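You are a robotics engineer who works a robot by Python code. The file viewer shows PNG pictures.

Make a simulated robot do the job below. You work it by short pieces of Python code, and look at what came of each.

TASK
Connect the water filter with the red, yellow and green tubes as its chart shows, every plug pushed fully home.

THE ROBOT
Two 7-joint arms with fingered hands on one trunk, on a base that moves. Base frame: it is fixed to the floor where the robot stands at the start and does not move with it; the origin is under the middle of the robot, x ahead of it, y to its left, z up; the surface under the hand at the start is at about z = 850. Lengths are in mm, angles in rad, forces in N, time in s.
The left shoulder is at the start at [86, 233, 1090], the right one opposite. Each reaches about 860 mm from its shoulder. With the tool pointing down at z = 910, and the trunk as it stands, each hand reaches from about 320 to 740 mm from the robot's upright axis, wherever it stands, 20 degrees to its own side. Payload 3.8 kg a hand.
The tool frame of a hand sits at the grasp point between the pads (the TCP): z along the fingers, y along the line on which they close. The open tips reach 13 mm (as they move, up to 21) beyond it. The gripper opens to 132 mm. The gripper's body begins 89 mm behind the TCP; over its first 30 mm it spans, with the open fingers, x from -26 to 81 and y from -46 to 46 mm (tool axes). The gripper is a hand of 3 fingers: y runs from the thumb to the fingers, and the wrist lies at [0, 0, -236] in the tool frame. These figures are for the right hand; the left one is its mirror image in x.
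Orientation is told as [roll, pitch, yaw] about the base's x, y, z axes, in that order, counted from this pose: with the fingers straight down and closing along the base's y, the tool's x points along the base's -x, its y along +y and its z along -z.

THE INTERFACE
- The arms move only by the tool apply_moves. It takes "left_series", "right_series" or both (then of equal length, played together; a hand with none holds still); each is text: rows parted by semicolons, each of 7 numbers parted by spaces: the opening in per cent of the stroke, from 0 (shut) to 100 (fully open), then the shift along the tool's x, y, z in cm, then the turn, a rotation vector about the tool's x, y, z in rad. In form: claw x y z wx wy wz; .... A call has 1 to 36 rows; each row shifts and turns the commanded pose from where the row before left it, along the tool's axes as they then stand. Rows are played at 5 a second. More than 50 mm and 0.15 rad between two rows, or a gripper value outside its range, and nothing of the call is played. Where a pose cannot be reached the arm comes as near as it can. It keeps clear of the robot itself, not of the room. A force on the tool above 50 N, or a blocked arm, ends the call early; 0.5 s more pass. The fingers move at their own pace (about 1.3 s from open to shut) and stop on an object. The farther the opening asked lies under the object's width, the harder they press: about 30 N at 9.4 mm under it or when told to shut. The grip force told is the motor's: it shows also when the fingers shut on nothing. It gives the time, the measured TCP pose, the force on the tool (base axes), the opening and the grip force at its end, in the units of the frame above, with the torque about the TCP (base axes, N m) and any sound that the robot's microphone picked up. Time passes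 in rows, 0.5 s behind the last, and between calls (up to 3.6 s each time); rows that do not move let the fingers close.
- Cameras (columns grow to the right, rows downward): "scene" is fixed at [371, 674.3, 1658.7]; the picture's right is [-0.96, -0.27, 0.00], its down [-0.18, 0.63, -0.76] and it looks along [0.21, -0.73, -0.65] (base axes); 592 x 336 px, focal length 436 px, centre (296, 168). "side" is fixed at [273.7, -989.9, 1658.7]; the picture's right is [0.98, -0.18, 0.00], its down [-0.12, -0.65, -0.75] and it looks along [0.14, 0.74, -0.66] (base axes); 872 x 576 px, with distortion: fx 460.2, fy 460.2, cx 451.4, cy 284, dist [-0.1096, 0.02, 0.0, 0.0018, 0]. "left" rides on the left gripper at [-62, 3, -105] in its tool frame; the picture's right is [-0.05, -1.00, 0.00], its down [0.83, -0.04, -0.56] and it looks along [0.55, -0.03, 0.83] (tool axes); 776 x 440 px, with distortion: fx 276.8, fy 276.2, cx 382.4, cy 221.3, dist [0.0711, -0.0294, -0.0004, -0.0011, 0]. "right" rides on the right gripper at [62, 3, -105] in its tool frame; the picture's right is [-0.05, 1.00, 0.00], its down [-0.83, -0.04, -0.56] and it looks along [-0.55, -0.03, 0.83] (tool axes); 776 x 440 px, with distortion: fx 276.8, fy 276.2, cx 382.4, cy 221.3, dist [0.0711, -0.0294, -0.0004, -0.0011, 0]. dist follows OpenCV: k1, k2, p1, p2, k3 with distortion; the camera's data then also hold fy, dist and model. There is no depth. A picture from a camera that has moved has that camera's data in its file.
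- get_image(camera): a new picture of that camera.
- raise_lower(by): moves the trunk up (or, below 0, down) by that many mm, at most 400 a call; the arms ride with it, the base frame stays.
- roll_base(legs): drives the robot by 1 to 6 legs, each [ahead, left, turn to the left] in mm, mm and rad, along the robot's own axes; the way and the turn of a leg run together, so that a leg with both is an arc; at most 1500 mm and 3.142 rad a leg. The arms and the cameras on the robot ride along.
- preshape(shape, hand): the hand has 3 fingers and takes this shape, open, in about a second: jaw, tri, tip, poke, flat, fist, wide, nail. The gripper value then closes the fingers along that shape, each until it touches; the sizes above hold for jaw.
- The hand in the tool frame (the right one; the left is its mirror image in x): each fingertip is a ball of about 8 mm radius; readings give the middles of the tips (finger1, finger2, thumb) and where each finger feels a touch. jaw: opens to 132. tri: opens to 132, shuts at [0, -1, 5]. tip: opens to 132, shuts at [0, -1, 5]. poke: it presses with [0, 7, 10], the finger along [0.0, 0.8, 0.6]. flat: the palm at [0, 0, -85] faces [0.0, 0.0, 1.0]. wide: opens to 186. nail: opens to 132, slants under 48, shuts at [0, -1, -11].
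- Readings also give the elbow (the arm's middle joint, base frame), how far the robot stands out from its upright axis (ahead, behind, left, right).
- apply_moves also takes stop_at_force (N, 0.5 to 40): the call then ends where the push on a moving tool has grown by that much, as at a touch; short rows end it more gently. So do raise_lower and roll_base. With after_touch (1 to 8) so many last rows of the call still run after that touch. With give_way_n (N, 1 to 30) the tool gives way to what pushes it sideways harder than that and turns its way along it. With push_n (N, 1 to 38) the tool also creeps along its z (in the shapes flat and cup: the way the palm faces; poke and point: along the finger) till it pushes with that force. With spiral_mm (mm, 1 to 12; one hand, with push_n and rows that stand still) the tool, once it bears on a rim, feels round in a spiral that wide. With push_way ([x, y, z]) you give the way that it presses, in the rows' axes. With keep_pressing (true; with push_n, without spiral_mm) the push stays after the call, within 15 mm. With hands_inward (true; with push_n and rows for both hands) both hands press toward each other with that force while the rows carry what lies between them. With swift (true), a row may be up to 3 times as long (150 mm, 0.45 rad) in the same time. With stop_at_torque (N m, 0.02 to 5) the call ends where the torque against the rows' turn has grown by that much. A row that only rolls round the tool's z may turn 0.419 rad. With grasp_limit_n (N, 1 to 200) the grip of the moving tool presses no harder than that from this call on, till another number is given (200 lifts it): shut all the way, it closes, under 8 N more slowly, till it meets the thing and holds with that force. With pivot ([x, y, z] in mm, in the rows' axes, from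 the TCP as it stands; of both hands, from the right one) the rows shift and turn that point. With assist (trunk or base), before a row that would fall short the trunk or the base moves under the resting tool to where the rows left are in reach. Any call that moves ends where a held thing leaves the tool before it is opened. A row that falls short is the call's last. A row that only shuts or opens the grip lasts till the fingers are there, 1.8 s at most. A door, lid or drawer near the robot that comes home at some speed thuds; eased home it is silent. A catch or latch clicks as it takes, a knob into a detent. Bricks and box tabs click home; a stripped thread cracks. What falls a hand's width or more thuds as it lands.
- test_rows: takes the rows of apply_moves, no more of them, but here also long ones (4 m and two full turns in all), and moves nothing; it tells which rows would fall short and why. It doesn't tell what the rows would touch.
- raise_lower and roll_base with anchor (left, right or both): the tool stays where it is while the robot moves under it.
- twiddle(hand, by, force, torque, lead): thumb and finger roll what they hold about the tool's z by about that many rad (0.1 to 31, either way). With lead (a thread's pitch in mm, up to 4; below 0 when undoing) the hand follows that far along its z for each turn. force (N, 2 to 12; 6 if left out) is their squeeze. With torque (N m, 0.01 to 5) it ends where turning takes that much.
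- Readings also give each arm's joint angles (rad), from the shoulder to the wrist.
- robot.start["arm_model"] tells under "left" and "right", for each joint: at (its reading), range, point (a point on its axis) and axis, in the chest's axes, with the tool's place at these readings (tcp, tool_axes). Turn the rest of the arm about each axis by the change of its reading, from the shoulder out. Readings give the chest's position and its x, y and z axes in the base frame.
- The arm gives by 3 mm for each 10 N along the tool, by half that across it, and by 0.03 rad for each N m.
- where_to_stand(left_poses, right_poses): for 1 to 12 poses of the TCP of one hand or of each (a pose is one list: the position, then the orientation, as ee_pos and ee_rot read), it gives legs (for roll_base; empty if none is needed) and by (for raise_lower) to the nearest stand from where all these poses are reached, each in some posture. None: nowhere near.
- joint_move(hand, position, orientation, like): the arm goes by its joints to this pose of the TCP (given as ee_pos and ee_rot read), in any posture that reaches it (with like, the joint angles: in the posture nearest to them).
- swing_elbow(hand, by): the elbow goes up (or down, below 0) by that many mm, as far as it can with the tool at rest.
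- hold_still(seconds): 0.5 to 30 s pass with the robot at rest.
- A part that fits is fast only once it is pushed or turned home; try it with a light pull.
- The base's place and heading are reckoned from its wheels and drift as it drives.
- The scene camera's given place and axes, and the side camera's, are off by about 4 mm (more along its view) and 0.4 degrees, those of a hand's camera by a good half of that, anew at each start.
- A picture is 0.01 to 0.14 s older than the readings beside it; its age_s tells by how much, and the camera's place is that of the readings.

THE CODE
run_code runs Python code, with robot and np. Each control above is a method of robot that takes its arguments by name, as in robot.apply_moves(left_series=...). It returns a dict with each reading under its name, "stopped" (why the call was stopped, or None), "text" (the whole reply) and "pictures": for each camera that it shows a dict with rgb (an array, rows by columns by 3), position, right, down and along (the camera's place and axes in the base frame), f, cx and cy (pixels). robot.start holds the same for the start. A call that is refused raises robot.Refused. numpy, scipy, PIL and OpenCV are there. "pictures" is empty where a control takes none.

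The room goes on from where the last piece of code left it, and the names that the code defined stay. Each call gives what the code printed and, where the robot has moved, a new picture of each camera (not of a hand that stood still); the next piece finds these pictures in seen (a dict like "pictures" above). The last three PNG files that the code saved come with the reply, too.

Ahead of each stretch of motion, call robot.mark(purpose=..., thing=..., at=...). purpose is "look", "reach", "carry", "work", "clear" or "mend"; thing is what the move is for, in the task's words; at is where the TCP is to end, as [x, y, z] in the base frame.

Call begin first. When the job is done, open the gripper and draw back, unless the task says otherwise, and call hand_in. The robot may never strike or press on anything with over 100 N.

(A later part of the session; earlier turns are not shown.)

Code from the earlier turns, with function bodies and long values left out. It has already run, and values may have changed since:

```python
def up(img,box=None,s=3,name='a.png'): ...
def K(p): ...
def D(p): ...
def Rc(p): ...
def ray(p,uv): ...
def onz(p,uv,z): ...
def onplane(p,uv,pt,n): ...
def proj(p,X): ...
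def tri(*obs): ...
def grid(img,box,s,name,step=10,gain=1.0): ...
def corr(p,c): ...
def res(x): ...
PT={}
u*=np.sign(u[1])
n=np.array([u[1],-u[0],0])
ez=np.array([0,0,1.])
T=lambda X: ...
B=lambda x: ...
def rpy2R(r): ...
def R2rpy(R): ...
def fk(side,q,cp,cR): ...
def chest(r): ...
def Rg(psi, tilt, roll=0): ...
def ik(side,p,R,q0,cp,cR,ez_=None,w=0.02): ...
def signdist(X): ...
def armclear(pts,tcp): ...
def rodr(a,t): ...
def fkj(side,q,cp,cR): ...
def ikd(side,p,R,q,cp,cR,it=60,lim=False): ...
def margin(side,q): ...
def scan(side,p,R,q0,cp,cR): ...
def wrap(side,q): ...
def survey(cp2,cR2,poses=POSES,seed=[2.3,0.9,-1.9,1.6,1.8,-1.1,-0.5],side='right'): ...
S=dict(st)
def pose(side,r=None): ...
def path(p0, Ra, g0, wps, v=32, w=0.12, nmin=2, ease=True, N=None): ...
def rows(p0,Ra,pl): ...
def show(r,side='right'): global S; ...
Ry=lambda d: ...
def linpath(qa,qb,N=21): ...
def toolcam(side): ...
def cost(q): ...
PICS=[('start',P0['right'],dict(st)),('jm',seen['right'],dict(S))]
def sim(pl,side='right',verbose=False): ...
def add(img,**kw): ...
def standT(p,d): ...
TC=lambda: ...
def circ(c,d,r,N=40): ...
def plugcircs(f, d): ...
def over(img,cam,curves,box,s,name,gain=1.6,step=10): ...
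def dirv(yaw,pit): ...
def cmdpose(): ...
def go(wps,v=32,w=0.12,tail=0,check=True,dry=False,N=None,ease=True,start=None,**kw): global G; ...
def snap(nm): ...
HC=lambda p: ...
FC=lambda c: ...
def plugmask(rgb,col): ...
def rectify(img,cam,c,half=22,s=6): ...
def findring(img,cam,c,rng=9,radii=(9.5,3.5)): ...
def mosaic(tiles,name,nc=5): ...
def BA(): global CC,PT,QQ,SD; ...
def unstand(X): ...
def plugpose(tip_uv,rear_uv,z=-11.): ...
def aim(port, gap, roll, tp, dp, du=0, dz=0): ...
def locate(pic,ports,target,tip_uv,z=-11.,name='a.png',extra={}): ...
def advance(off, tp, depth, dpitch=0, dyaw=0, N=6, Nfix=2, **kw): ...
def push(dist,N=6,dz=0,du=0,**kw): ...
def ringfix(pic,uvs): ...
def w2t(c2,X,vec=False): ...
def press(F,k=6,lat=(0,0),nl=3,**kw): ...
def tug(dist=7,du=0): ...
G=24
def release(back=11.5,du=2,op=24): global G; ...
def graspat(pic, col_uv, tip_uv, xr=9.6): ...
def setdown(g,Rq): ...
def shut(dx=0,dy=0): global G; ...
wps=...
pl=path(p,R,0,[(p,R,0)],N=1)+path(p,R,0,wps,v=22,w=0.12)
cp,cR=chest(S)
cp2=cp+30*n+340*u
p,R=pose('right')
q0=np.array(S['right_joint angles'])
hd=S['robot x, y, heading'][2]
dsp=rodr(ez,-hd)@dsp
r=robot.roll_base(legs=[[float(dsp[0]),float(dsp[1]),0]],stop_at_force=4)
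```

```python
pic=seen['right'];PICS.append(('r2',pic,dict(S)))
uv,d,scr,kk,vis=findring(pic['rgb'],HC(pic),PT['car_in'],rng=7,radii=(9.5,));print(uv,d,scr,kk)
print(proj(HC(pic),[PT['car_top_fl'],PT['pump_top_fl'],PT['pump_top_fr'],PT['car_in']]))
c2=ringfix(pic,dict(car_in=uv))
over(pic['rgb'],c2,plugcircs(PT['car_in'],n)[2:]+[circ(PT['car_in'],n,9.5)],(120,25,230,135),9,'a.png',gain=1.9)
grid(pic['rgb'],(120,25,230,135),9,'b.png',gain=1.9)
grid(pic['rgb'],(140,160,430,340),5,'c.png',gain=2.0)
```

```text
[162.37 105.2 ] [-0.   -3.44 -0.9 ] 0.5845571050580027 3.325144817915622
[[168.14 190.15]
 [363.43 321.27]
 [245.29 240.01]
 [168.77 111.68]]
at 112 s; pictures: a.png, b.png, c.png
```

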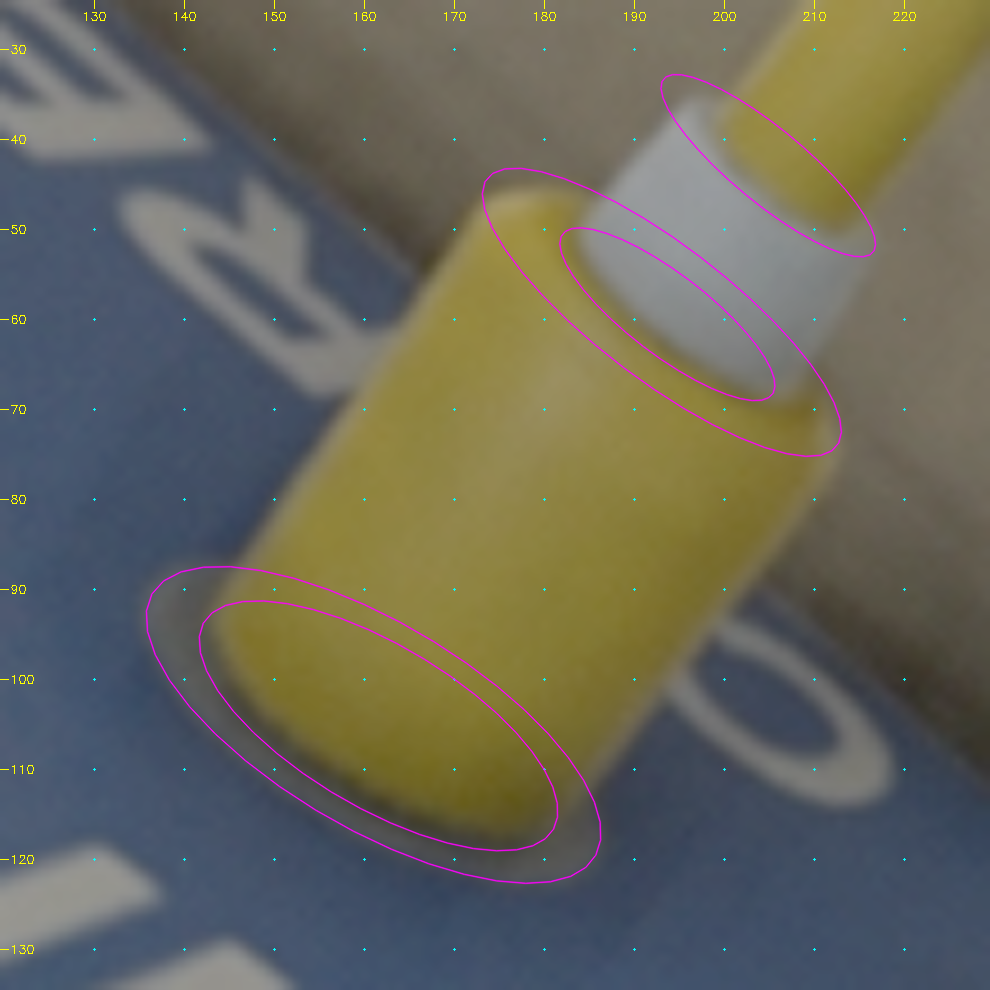

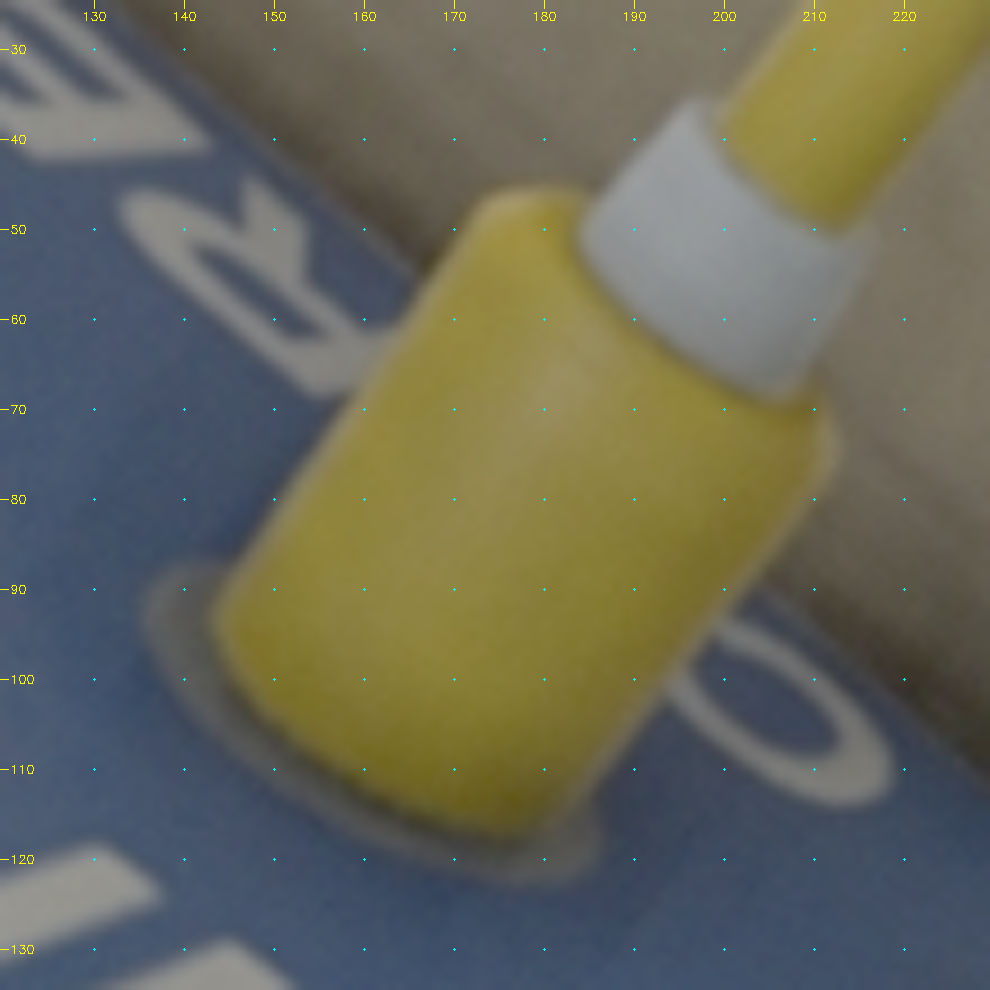

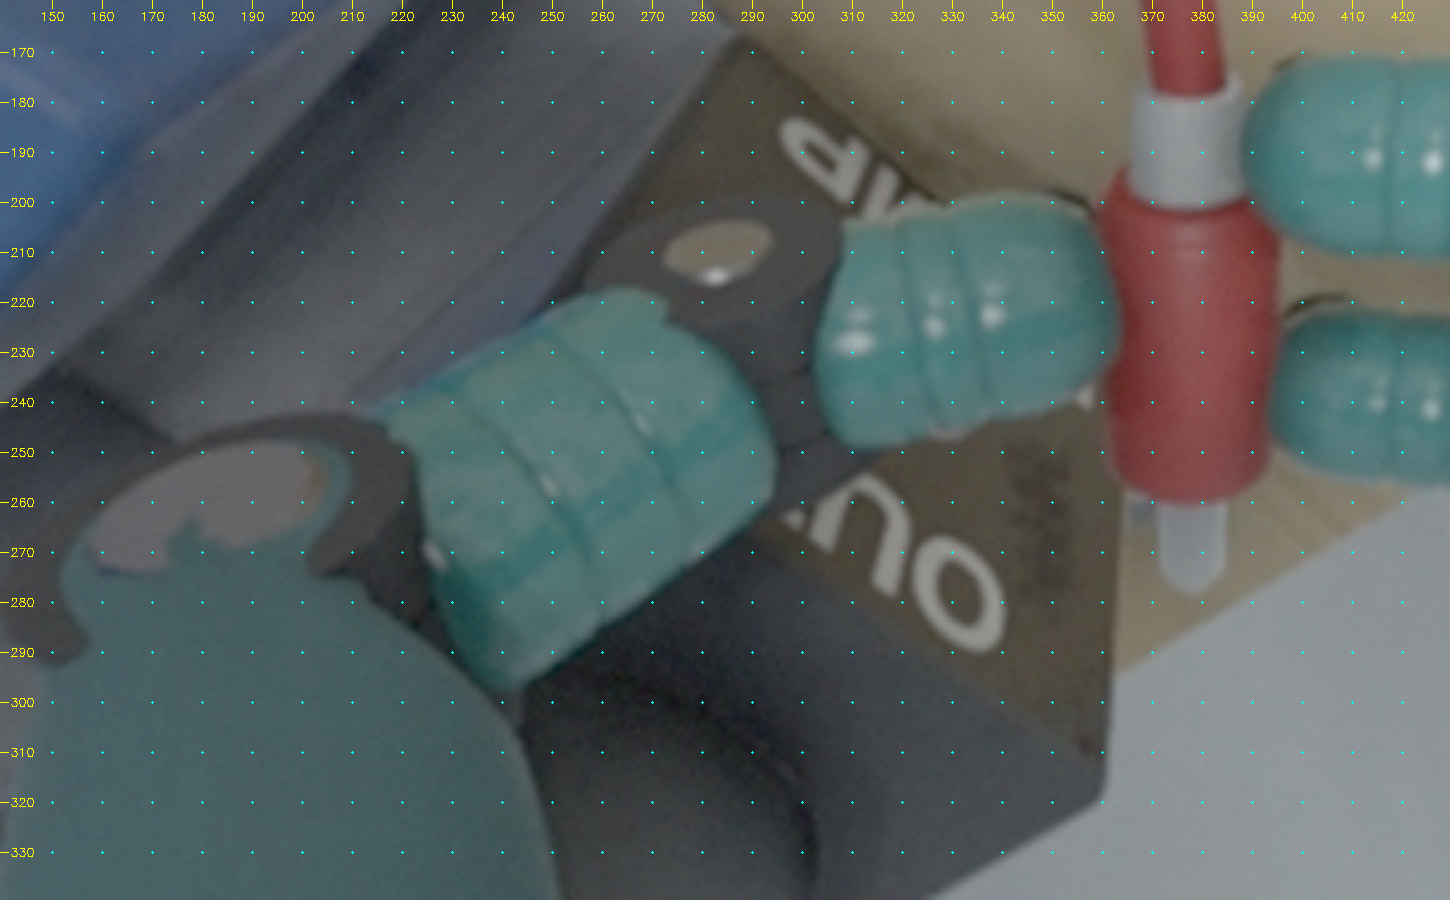

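```python
SD=SD+[SD[-1]+np.r_[(3.4*u-0.5*n)[:2],0]]
tp,dp=plugpose((378,271.7),(376.8,196.7))
pa,Ra=aim('pump_out',18,0,tp,dp);print(T(pa))
r=go([(B((581,472,908)),Rg(18,0,0),0),(pa,Ra,0)],v=14,w=0.12)
pic=snap('r3');grid(pic['rgb'],(330,160,430,330),7,'b.png',gain=2.0)
```

```text
tip [-30.79  -2.74 -11.  ] rear [  9.4   -0.71 -11.  ] len 40.2 yaw -2.9
[583.73 474.69 883.02]
sim: rows 10 err 0.0 clr 42 margin 0.71 q [ 1.94  0.62 -1.8   1.26  1.92 -1.19 -0.39] elbow [ 464.  220. 1219.]
t 114.3 stopped None | T [583.7 475.2 884. ] psi 2.8 tilt 0.0 F [-0.2 -0.6  0.3] tq [-0.02, 0.01, 0.05] w 8.1 ff 8.7
 q [1.944, 0.616, -1.796, 1.253, 1.918, -1.194, -0.393] elbow [ 465.  219. 1219.] clr [ 47.  43. 100.] chest [148.3, 351.1, 1157.6] base [140.2, 353.6, -0.011]
 > right_fingertips: [[11.8, 10.9, -11.2], [-11.6, 12.3, -11.0], [0.7, -13.7, -12.4]]
 > right_touch: [[8.3, 6.4, -10.0], [-11.0, 6.7, -11.3], [-0.4, -7.8, -9.9]]
 > right joints allow a turn about the tool's z of: [3.665, -2.618]
at 114 s; pictures: scene, right, side, b.png
```

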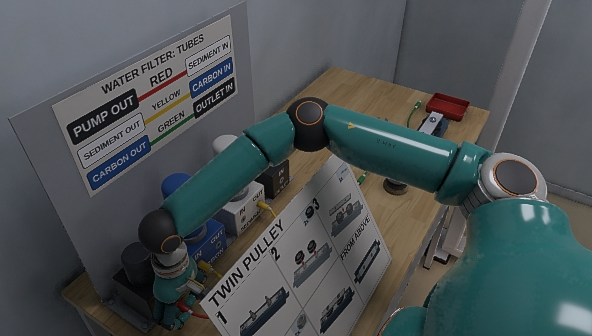

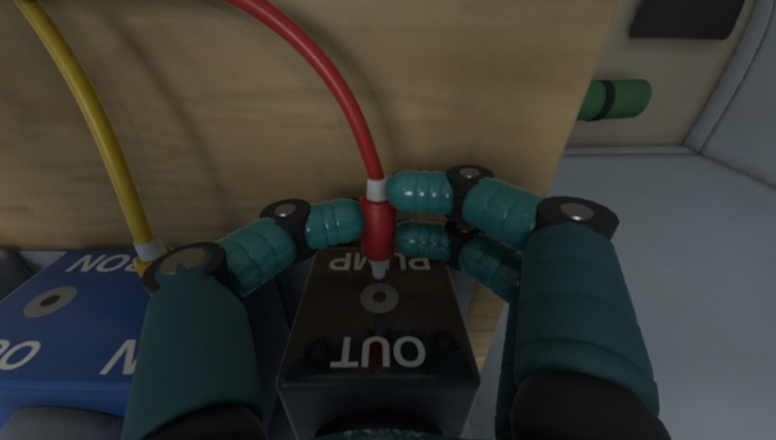

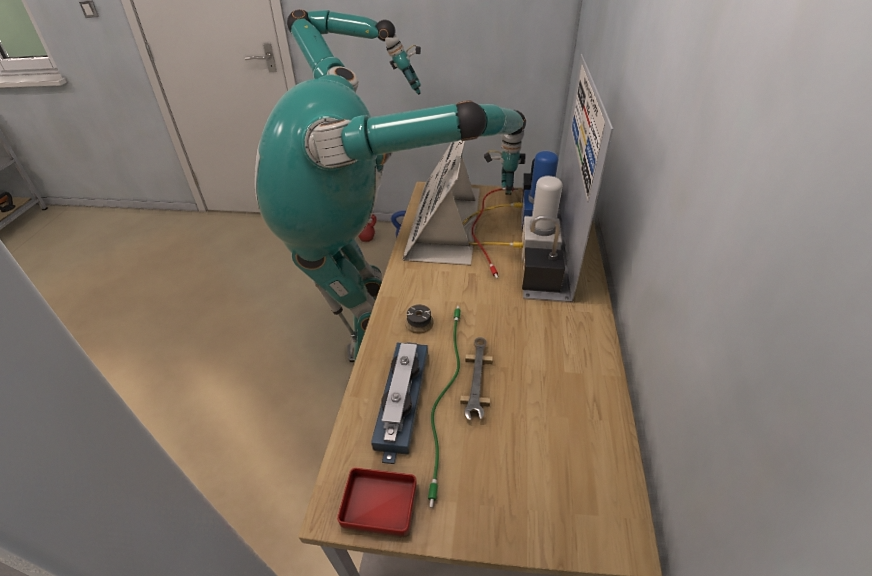

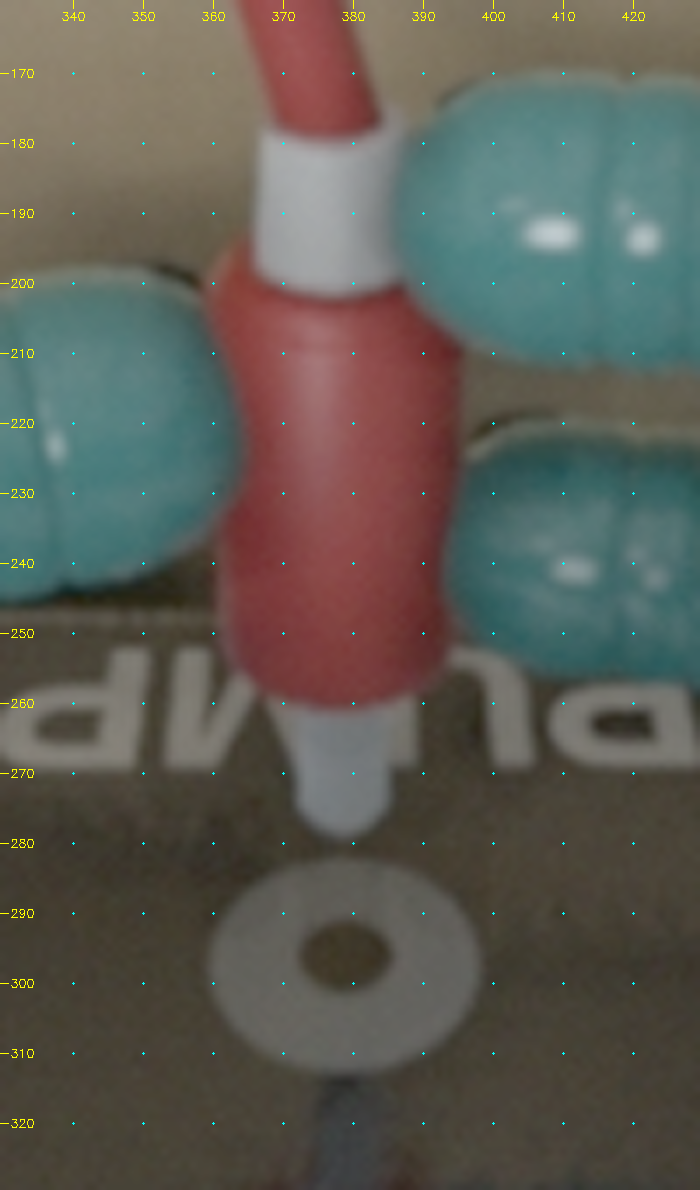

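```python
off,c2=locate(pic,['pump_out','car_out'],'pump_out',(378.6,272.8),z=-12.0)
print(w2t(c2,n,True));tp,dp=plugpose((378.6,272.8),(376.8,197.5))
```

```text
pump_out [378.82 296.3 ] [-0.    1.16  0.65] 2.67 1.0
car_out [ 49.9  300.09] [ 0.   -0.15 -0.15] 2.12 2.1
res [-0.1 -0.3  0.   0.3] shift [ 0.53 -1.11 -0.91]
tip tool [-30.53  -2.44 -12.  ] port minus tip (n,u,z) [16.95 -0.09 -0.93]
[-1.   -0.05 -0.  ]
tip [-31.52  -2.5  -11.  ] rear [  9.04  -0.73 -11.  ] len 40.6 yaw -2.5
at 114 s; pictures: a.png
```

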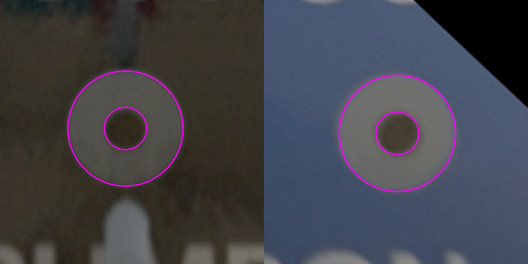

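```python
tp=onplane(TC(),(378.6,272.8),[0,0,-12.0],ez)
robot.mark(purpose='work',thing='red tube plug into PUMP OUT',at=list(B((614,475,884))))
r=advance(np.array([17,-0.1,-0.4]),tp,4,dpitch=1,N=5,Nfix=2,stop_at_force=3)
pic=snap('r4');grid(pic['rgb'],(330,160,430,330),7,'b.png',gain=2.0)
```

```text
sim: rows 7 err 0.0 clr 37 margin 0.77 q [ 1.92  0.58 -1.78  1.12  1.95 -1.24 -0.49] elbow [ 464.  228. 1210.]
t 116.6 stopped stopped in row 7 (right hand): the force on the tool changed by as much as was asked; the commanded pose now lies on the row's line, as far along as the tool got | T [601.7 476.5 883.8] psi 2.9 tilt -1.0 F [-1.1 -0.4 -0.2] tq [0.02, -0.01, -0.01] w 6.6 ff 11.2
 q [1.916, 0.581, -1.772, 1.131, 1.939, -1.237, -0.48] elbow [ 463.  226. 1209.] clr [ 36.  38. 121.] chest [148.1, 351.0, 1157.7] base [140.2, 353.5, -0.011]
 > right_fingertips: [[12.3, 10.4, -11.3], [-12.0, 12.2, -9.7], [-0.7, -13.6, -12.4]]
 > right_touch: [[7.0, 5.4, -8.5], [-11.1, 5.9, -10.4], [-0.8, -6.7, -10.1]]
 > right joints allow a turn about the tool's z of: [3.84, -2.443]
 > stopped in row 7 (right hand): the force on the tool changed by as much as was asked; the commanded pose now lies on the row's line, as far along as the tool got
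moved [18.   1.3 -0.2]
at 117 s; pictures: scene, right, side, b.png
```

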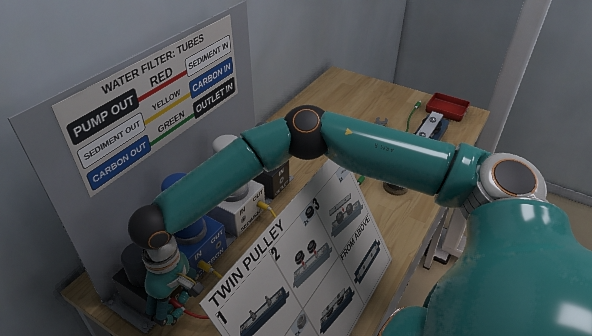

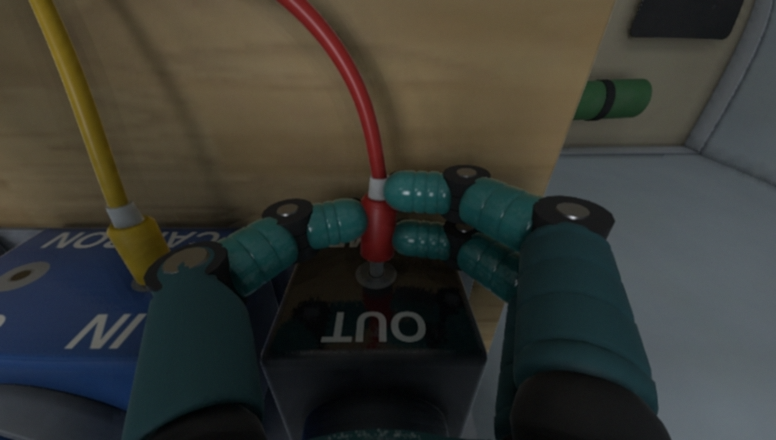

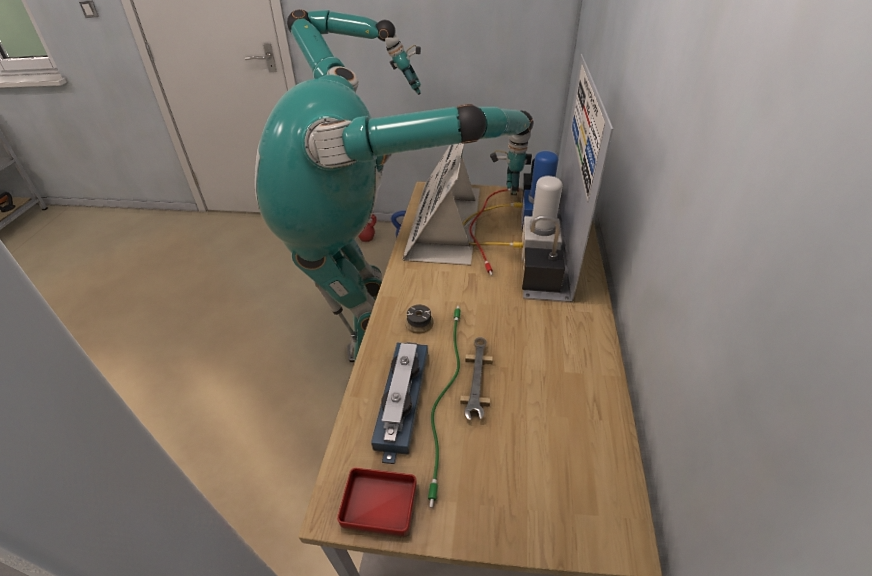

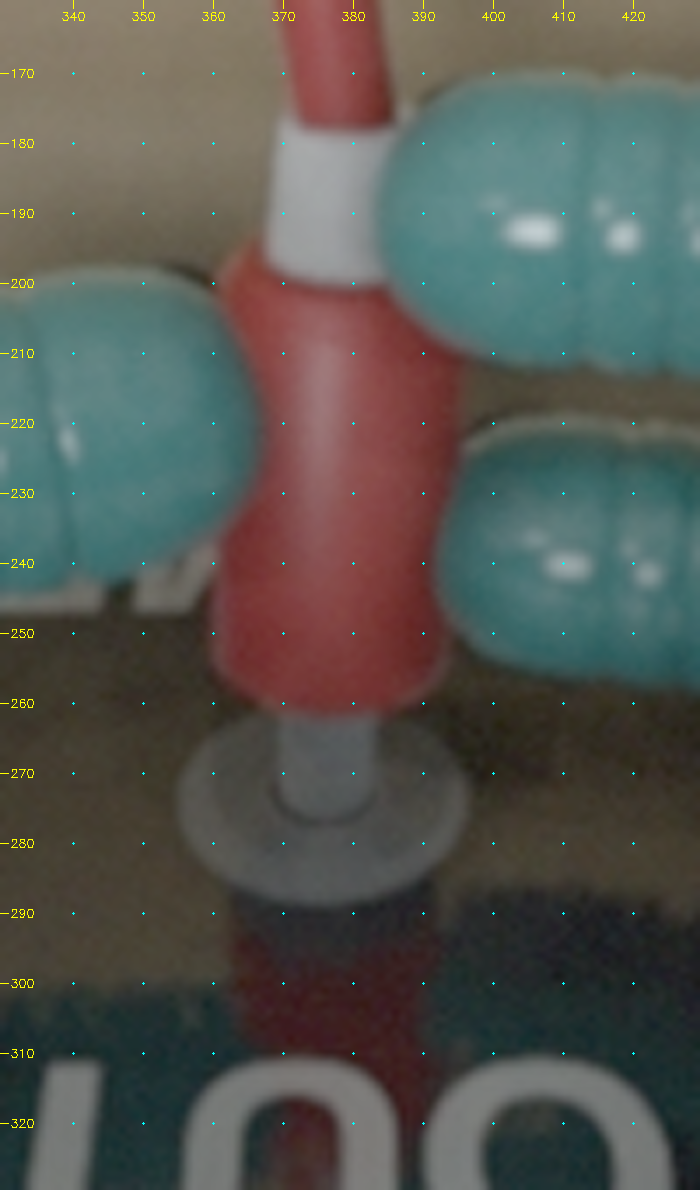

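```python
r=press(21,11,lat=(-3.0,1.2),nl=5,grasp_limit_n=18)
pic=snap('r5');grid(pic['rgb'],(330,160,430,330),7,'b.png',gain=2.0)
```

```text
t 119.0 stopped None | T [606.1 475.  884.4] psi 3.2 tilt -1.5 F [-21.6   0.1  -0.8] tq [-0.01, -0.11, 0.04] w 6.0 ff 18.7
 q [1.904, 0.567, -1.758, 1.079, 1.948, -1.262, -0.525] elbow [ 466.  233. 1202.] clr [ 33.  35. 128.] chest [146.7, 352.2, 1157.9] base [140.1, 353.6, -0.011]
 > right_fingertips: [[12.3, 10.4, -11.3], [-11.5, 10.5, -10.2], [-0.7, -13.6, -12.4]]
 > right_touch: [[7.1, 4.5, -4.6], [-11.1, 5.8, -9.5], [-0.8, -6.5, -11.3]]
 > right joints allow a turn about the tool's z of: [3.84, -2.443]
moved [ 4.42 -1.48  0.6 ]
at 119 s; pictures: scene, right, side, b.png
```

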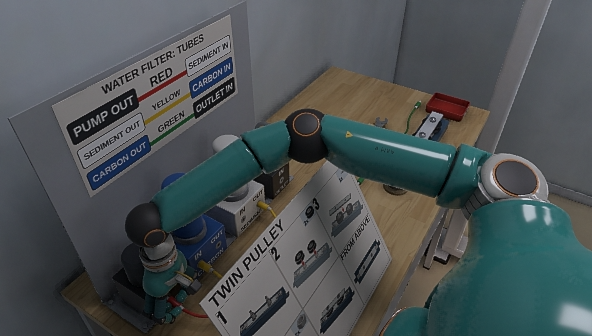

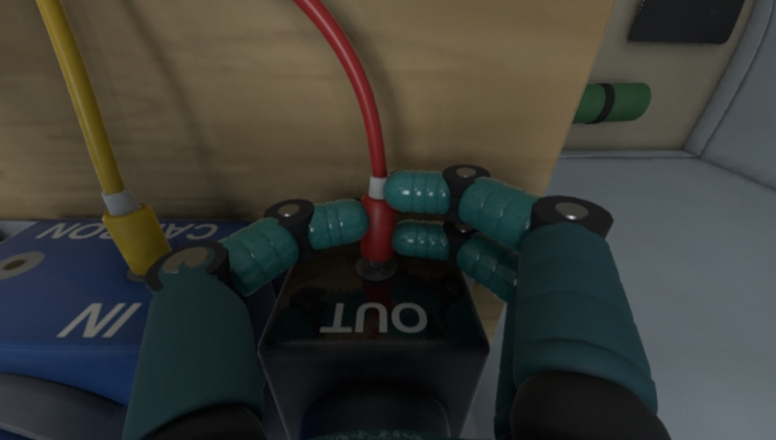

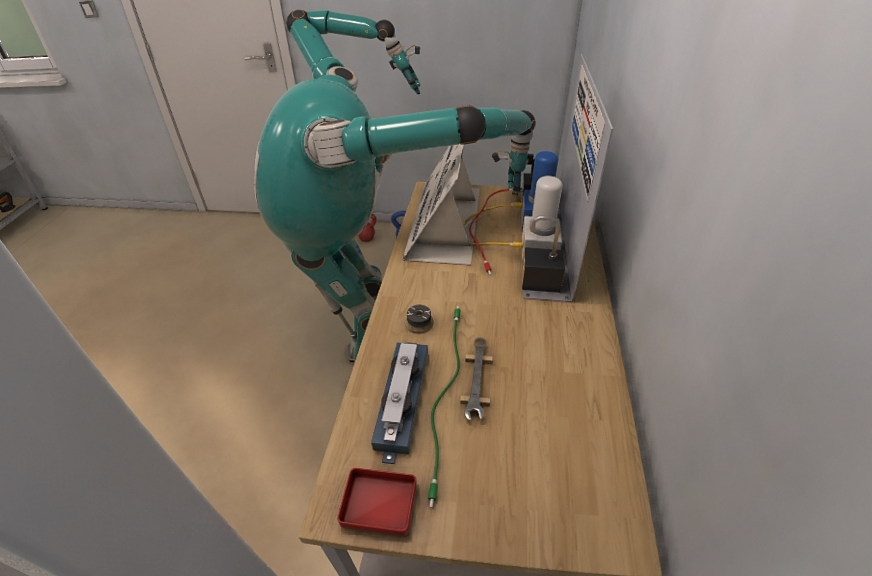

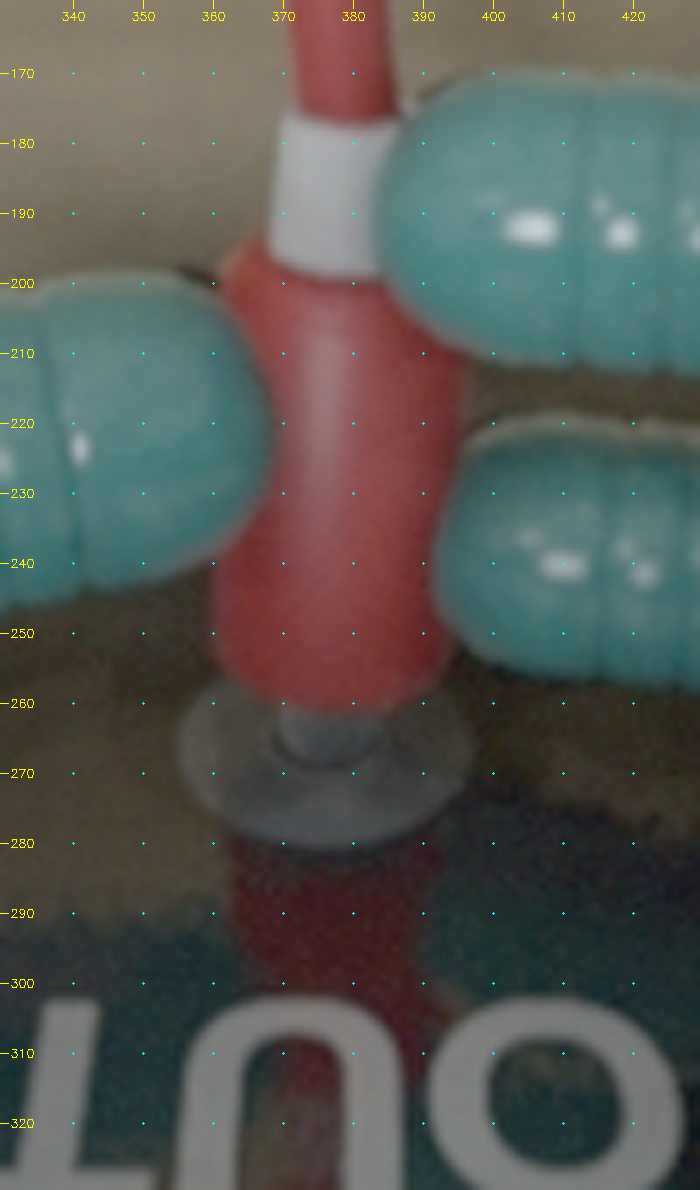

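```python
r=press(24,9,lat=(0,1.6),nl=3)
pic=snap('r6');grid(pic['rgb'],(330,160,430,330),7,'b.png',gain=2.0)
```

```text
t 121.2 stopped None | T [606.3 475.  884.8] psi 3.4 tilt -1.6 F [-24.1   1.5  -1.4] tq [-0.05, -0.1, 0.06] w 6.0 ff 18.1
 q [1.902, 0.565, -1.756, 1.073, 1.95, -1.265, -0.529] elbow [ 463.  233. 1202.] clr [ 33.  35. 129.] chest [146.4, 352.3, 1157.9] base [140.1, 353.6, -0.011]
 > right_fingertips: [[12.3, 10.4, -11.3], [-11.5, 10.5, -10.2], [-0.7, -13.6, -12.4]]
 > right_touch: [[7.2, 4.2, -5.3], [-11.7, 6.1, -10.3], [-1.3, -7.0, -10.2]]
 > right joints allow a turn about the tool's z of: [3.84, -2.443]
moved [ 0.22 -0.04  0.4 ]
at 121 s; pictures: scene, side, b.png
```

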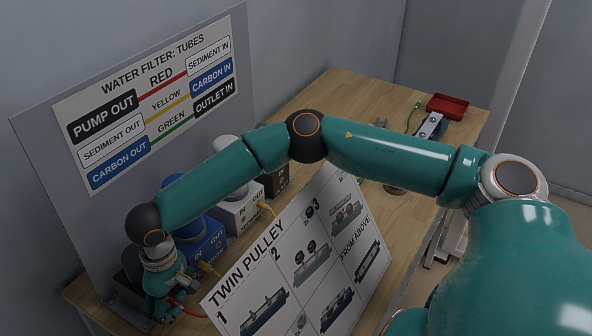

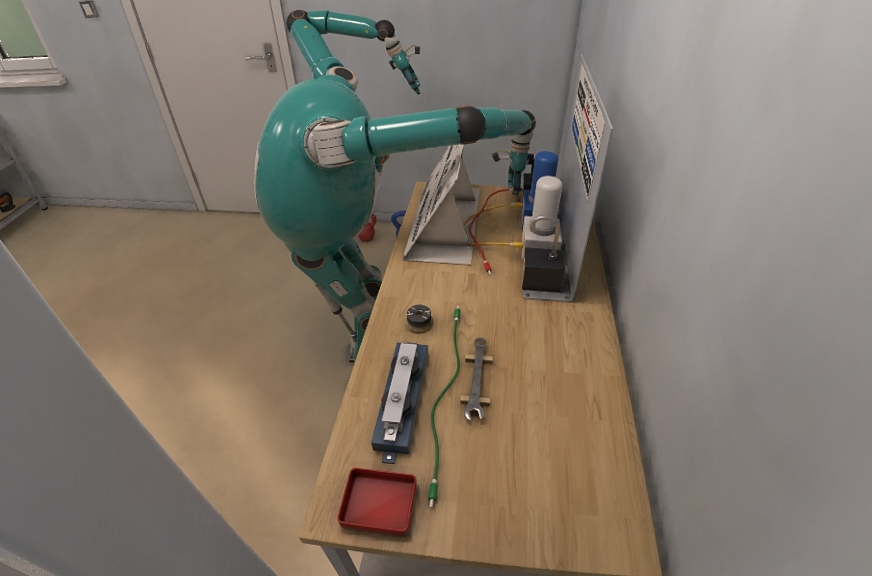

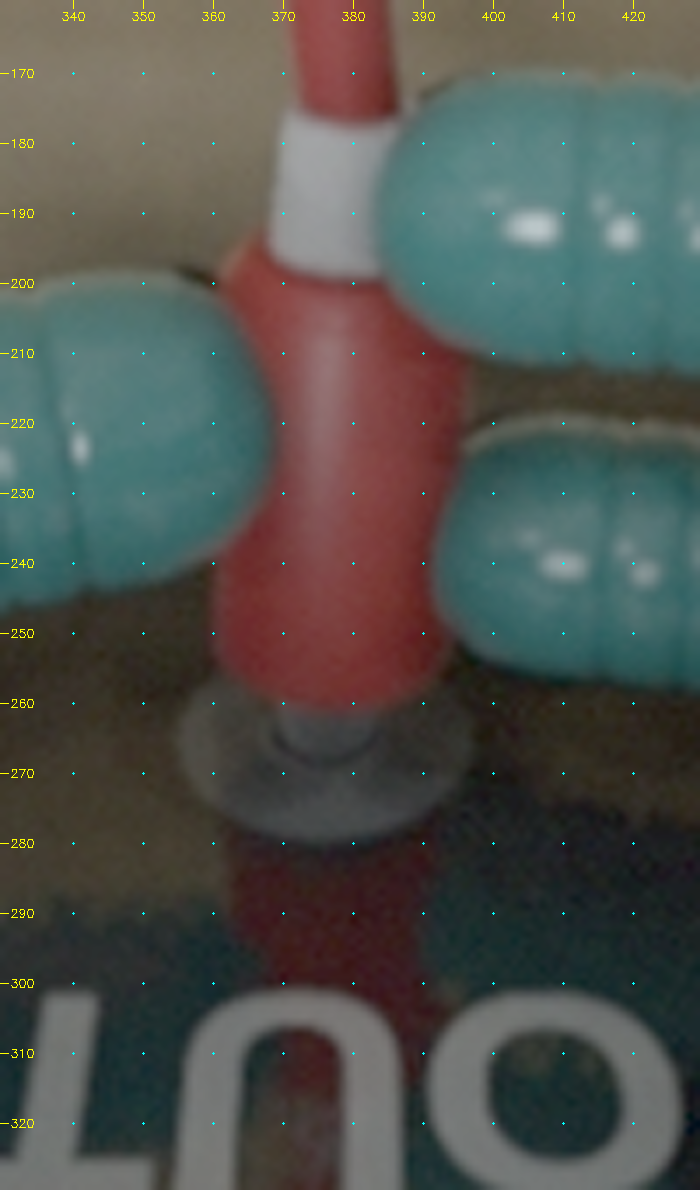

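```python
def moments(r=None,mouth=(-25,-3.5,-11.5)):
    p,R=pose('right');F_=T(S['right_contact_force']);tq=T(S['right_torque'])*1000;rr=T(R@np.array(mouth))
    print('F',F_,'M at mouth (Nmm)',(tq-np.cross(rr,F_)).round())
def press2(F,k=8,lat=(0,0),pitch=0,yaw=0,nl=4,mouth=(-25,-3.5,-11.5),**kw):
    p,R=pose('right');m=p+R@np.array(mouth);R2=rodr(ez,np.radians(yaw))@rodr(u,np.radians(pitch))@R
    p2=m-R2@np.array(mouth)+lat[0]*u+lat[1]*ez
    pl=path(p,R,G,[(p2,R2,G)],N=nl,ease=False);pl+=[pl[-1]]*(k-nl)
    r=robot.apply_moves(right_series=rows(p,R,pl),push_n=F,push_way=[float(x) for x in R.T@n],**kw);show(r);print('moved',T(pose('right')[0]-p));moments();return r
moments()
r=press2(23,10,lat=(-0.8,1.8),pitch=1.7,yaw=2)
pic=snap('r7');grid(pic['rgb'],(330,160,430,330),7,'b.png',gain=2.0)
```

```text
F [-24.1    1.55  -1.4 ] M at mouth (Nmm) [ -5. 114.  70.]
t 123.5 stopped None | T [611.2 474.8 887.5] psi 5.2 tilt -3.3 F [-23.6   0.2  -1.2] tq [-0.01, -0.08, 0.03] w 5.1 ff 18.0
 q [1.888, 0.548, -1.733, 1.0, 1.969, -1.311, -0.614] elbow [ 462.  240. 1200.] clr [ 28.  31. 141.] chest [146.8, 352.2, 1157.9] base [140.1, 353.6, -0.011]
 > right_fingertips: [[12.3, 10.4, -11.3], [-12.4, 12.0, -9.9], [0.4, -12.0, -11.7]]
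 > right_touch: [[7.5, 3.2, -5.6], [-10.8, 5.7, -9.0], [-2.3, -5.7, -8.5]]
 > right joints allow a turn about the tool's z of: [3.84, -2.269]
 > heard: snap
moved [ 4.87 -0.19  2.7 ]
F [-23.59   0.24  -1.2 ] M at mouth (Nmm) [ 15. 126.  52.]
at 124 s; pictures: scene, right, side, b.png
```

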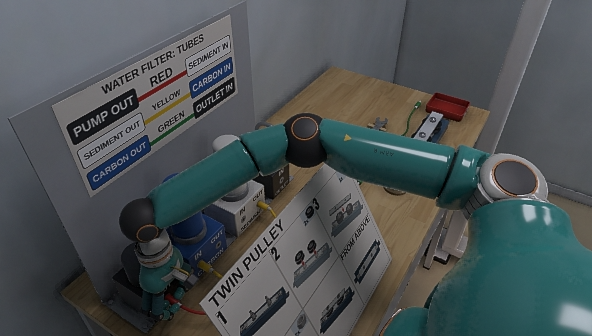

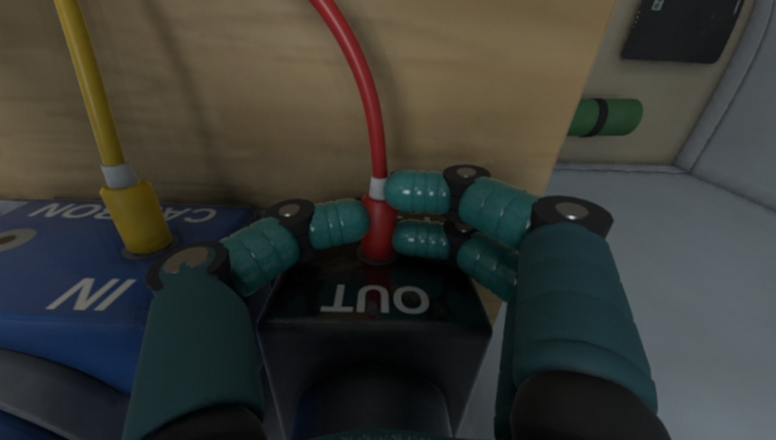

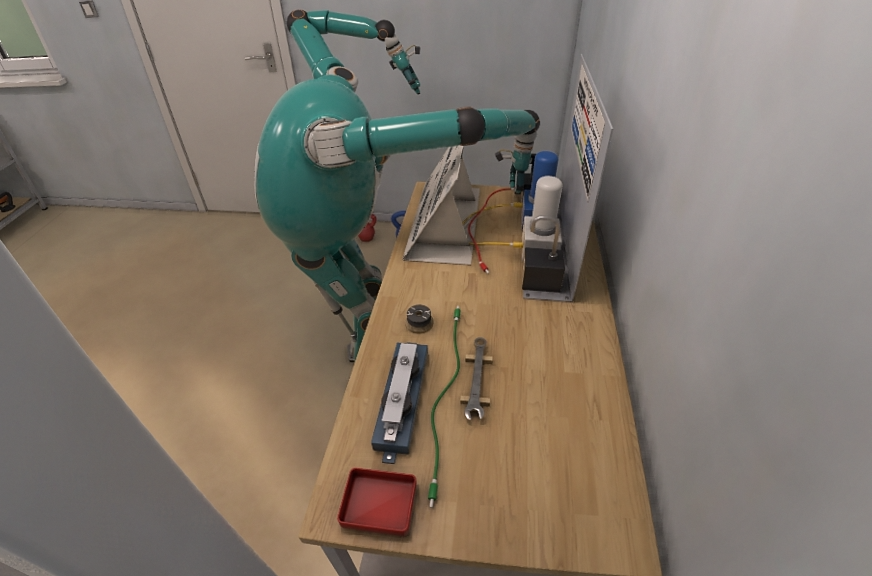

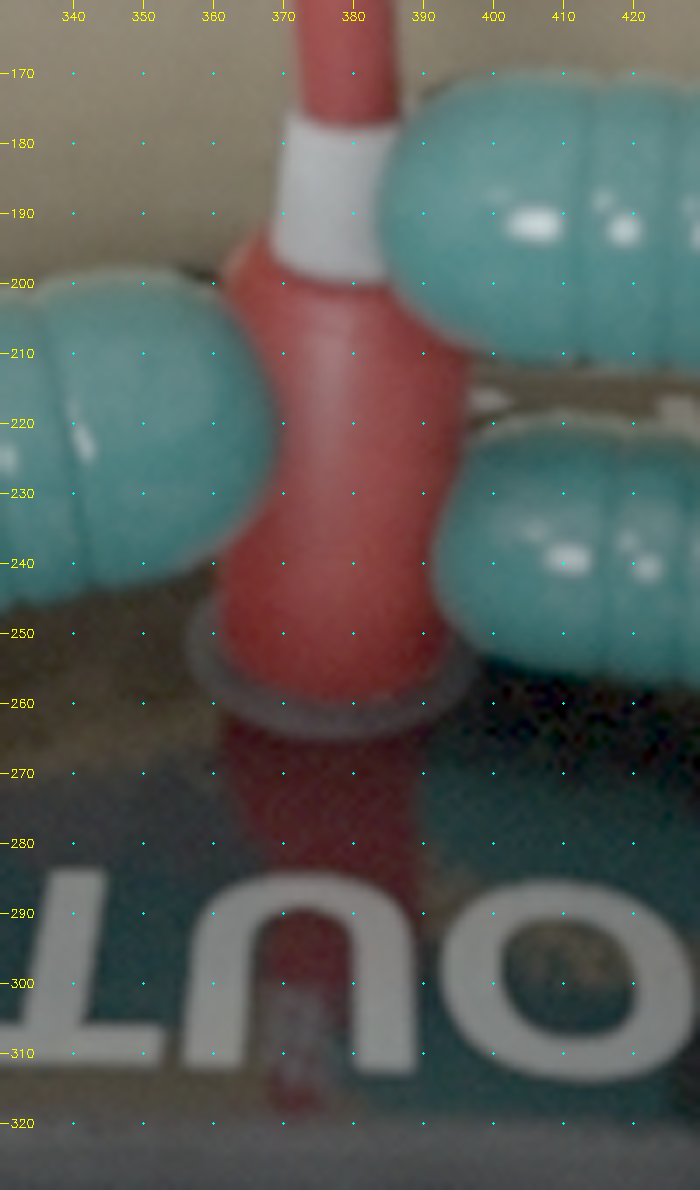

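```python
def release(back=11.5,du=2,dz=0,op=24):
    global G
    p,R=pose('right');s_=R.T@(-n*back+u*du+ez*dz)/10/3
    r=robot.apply_moves(right_series='; '.join(['0 %.4f %.4f %.4f 0 0 0'%tuple(s_)]*3+['%.1f 0 0 0 0 0 0'%op]));G=op;show(r);return r
robot.mark(purpose='clear',thing='red tube plug in PUMP OUT',at=list(B((585,465,930))))
r=release(12.5,3,-2)
pic=snap('r8');grid(pic['rgb'],(340,165,420,285),9,'b.png',gain=2.0)
sp=robot.get_image(camera='side')['pictures']['side'];grid(sp['rgb'],(450,180,540,290),10,'a.png',gain=1.1)
```

```text
t 125.4 stopped None | T [611.  474.8 887.1] psi 4.7 tilt -2.6 F [ 0.4 -0.5  0.2] tq [0.05, 0.01, -0.02] w 31.7 ff 0.0
 q [1.892, 0.557, -1.733, 1.033, 1.951, -1.3, -0.579] elbow [ 464.  234. 1200.] clr [ 28.  32. 137.] chest [147.7, 350.4, 1157.1] base [140.1, 353.6, -0.011]
 > right_fingertips: [[11.9, 24.2, -10.2], [-12.3, 24.4, -11.0], [0.7, -25.1, -12.4]]
 > right joints allow a turn about the tool's z of: [3.84, -2.443]
at 126 s; pictures: scene, right, side, b.png, a.png
```

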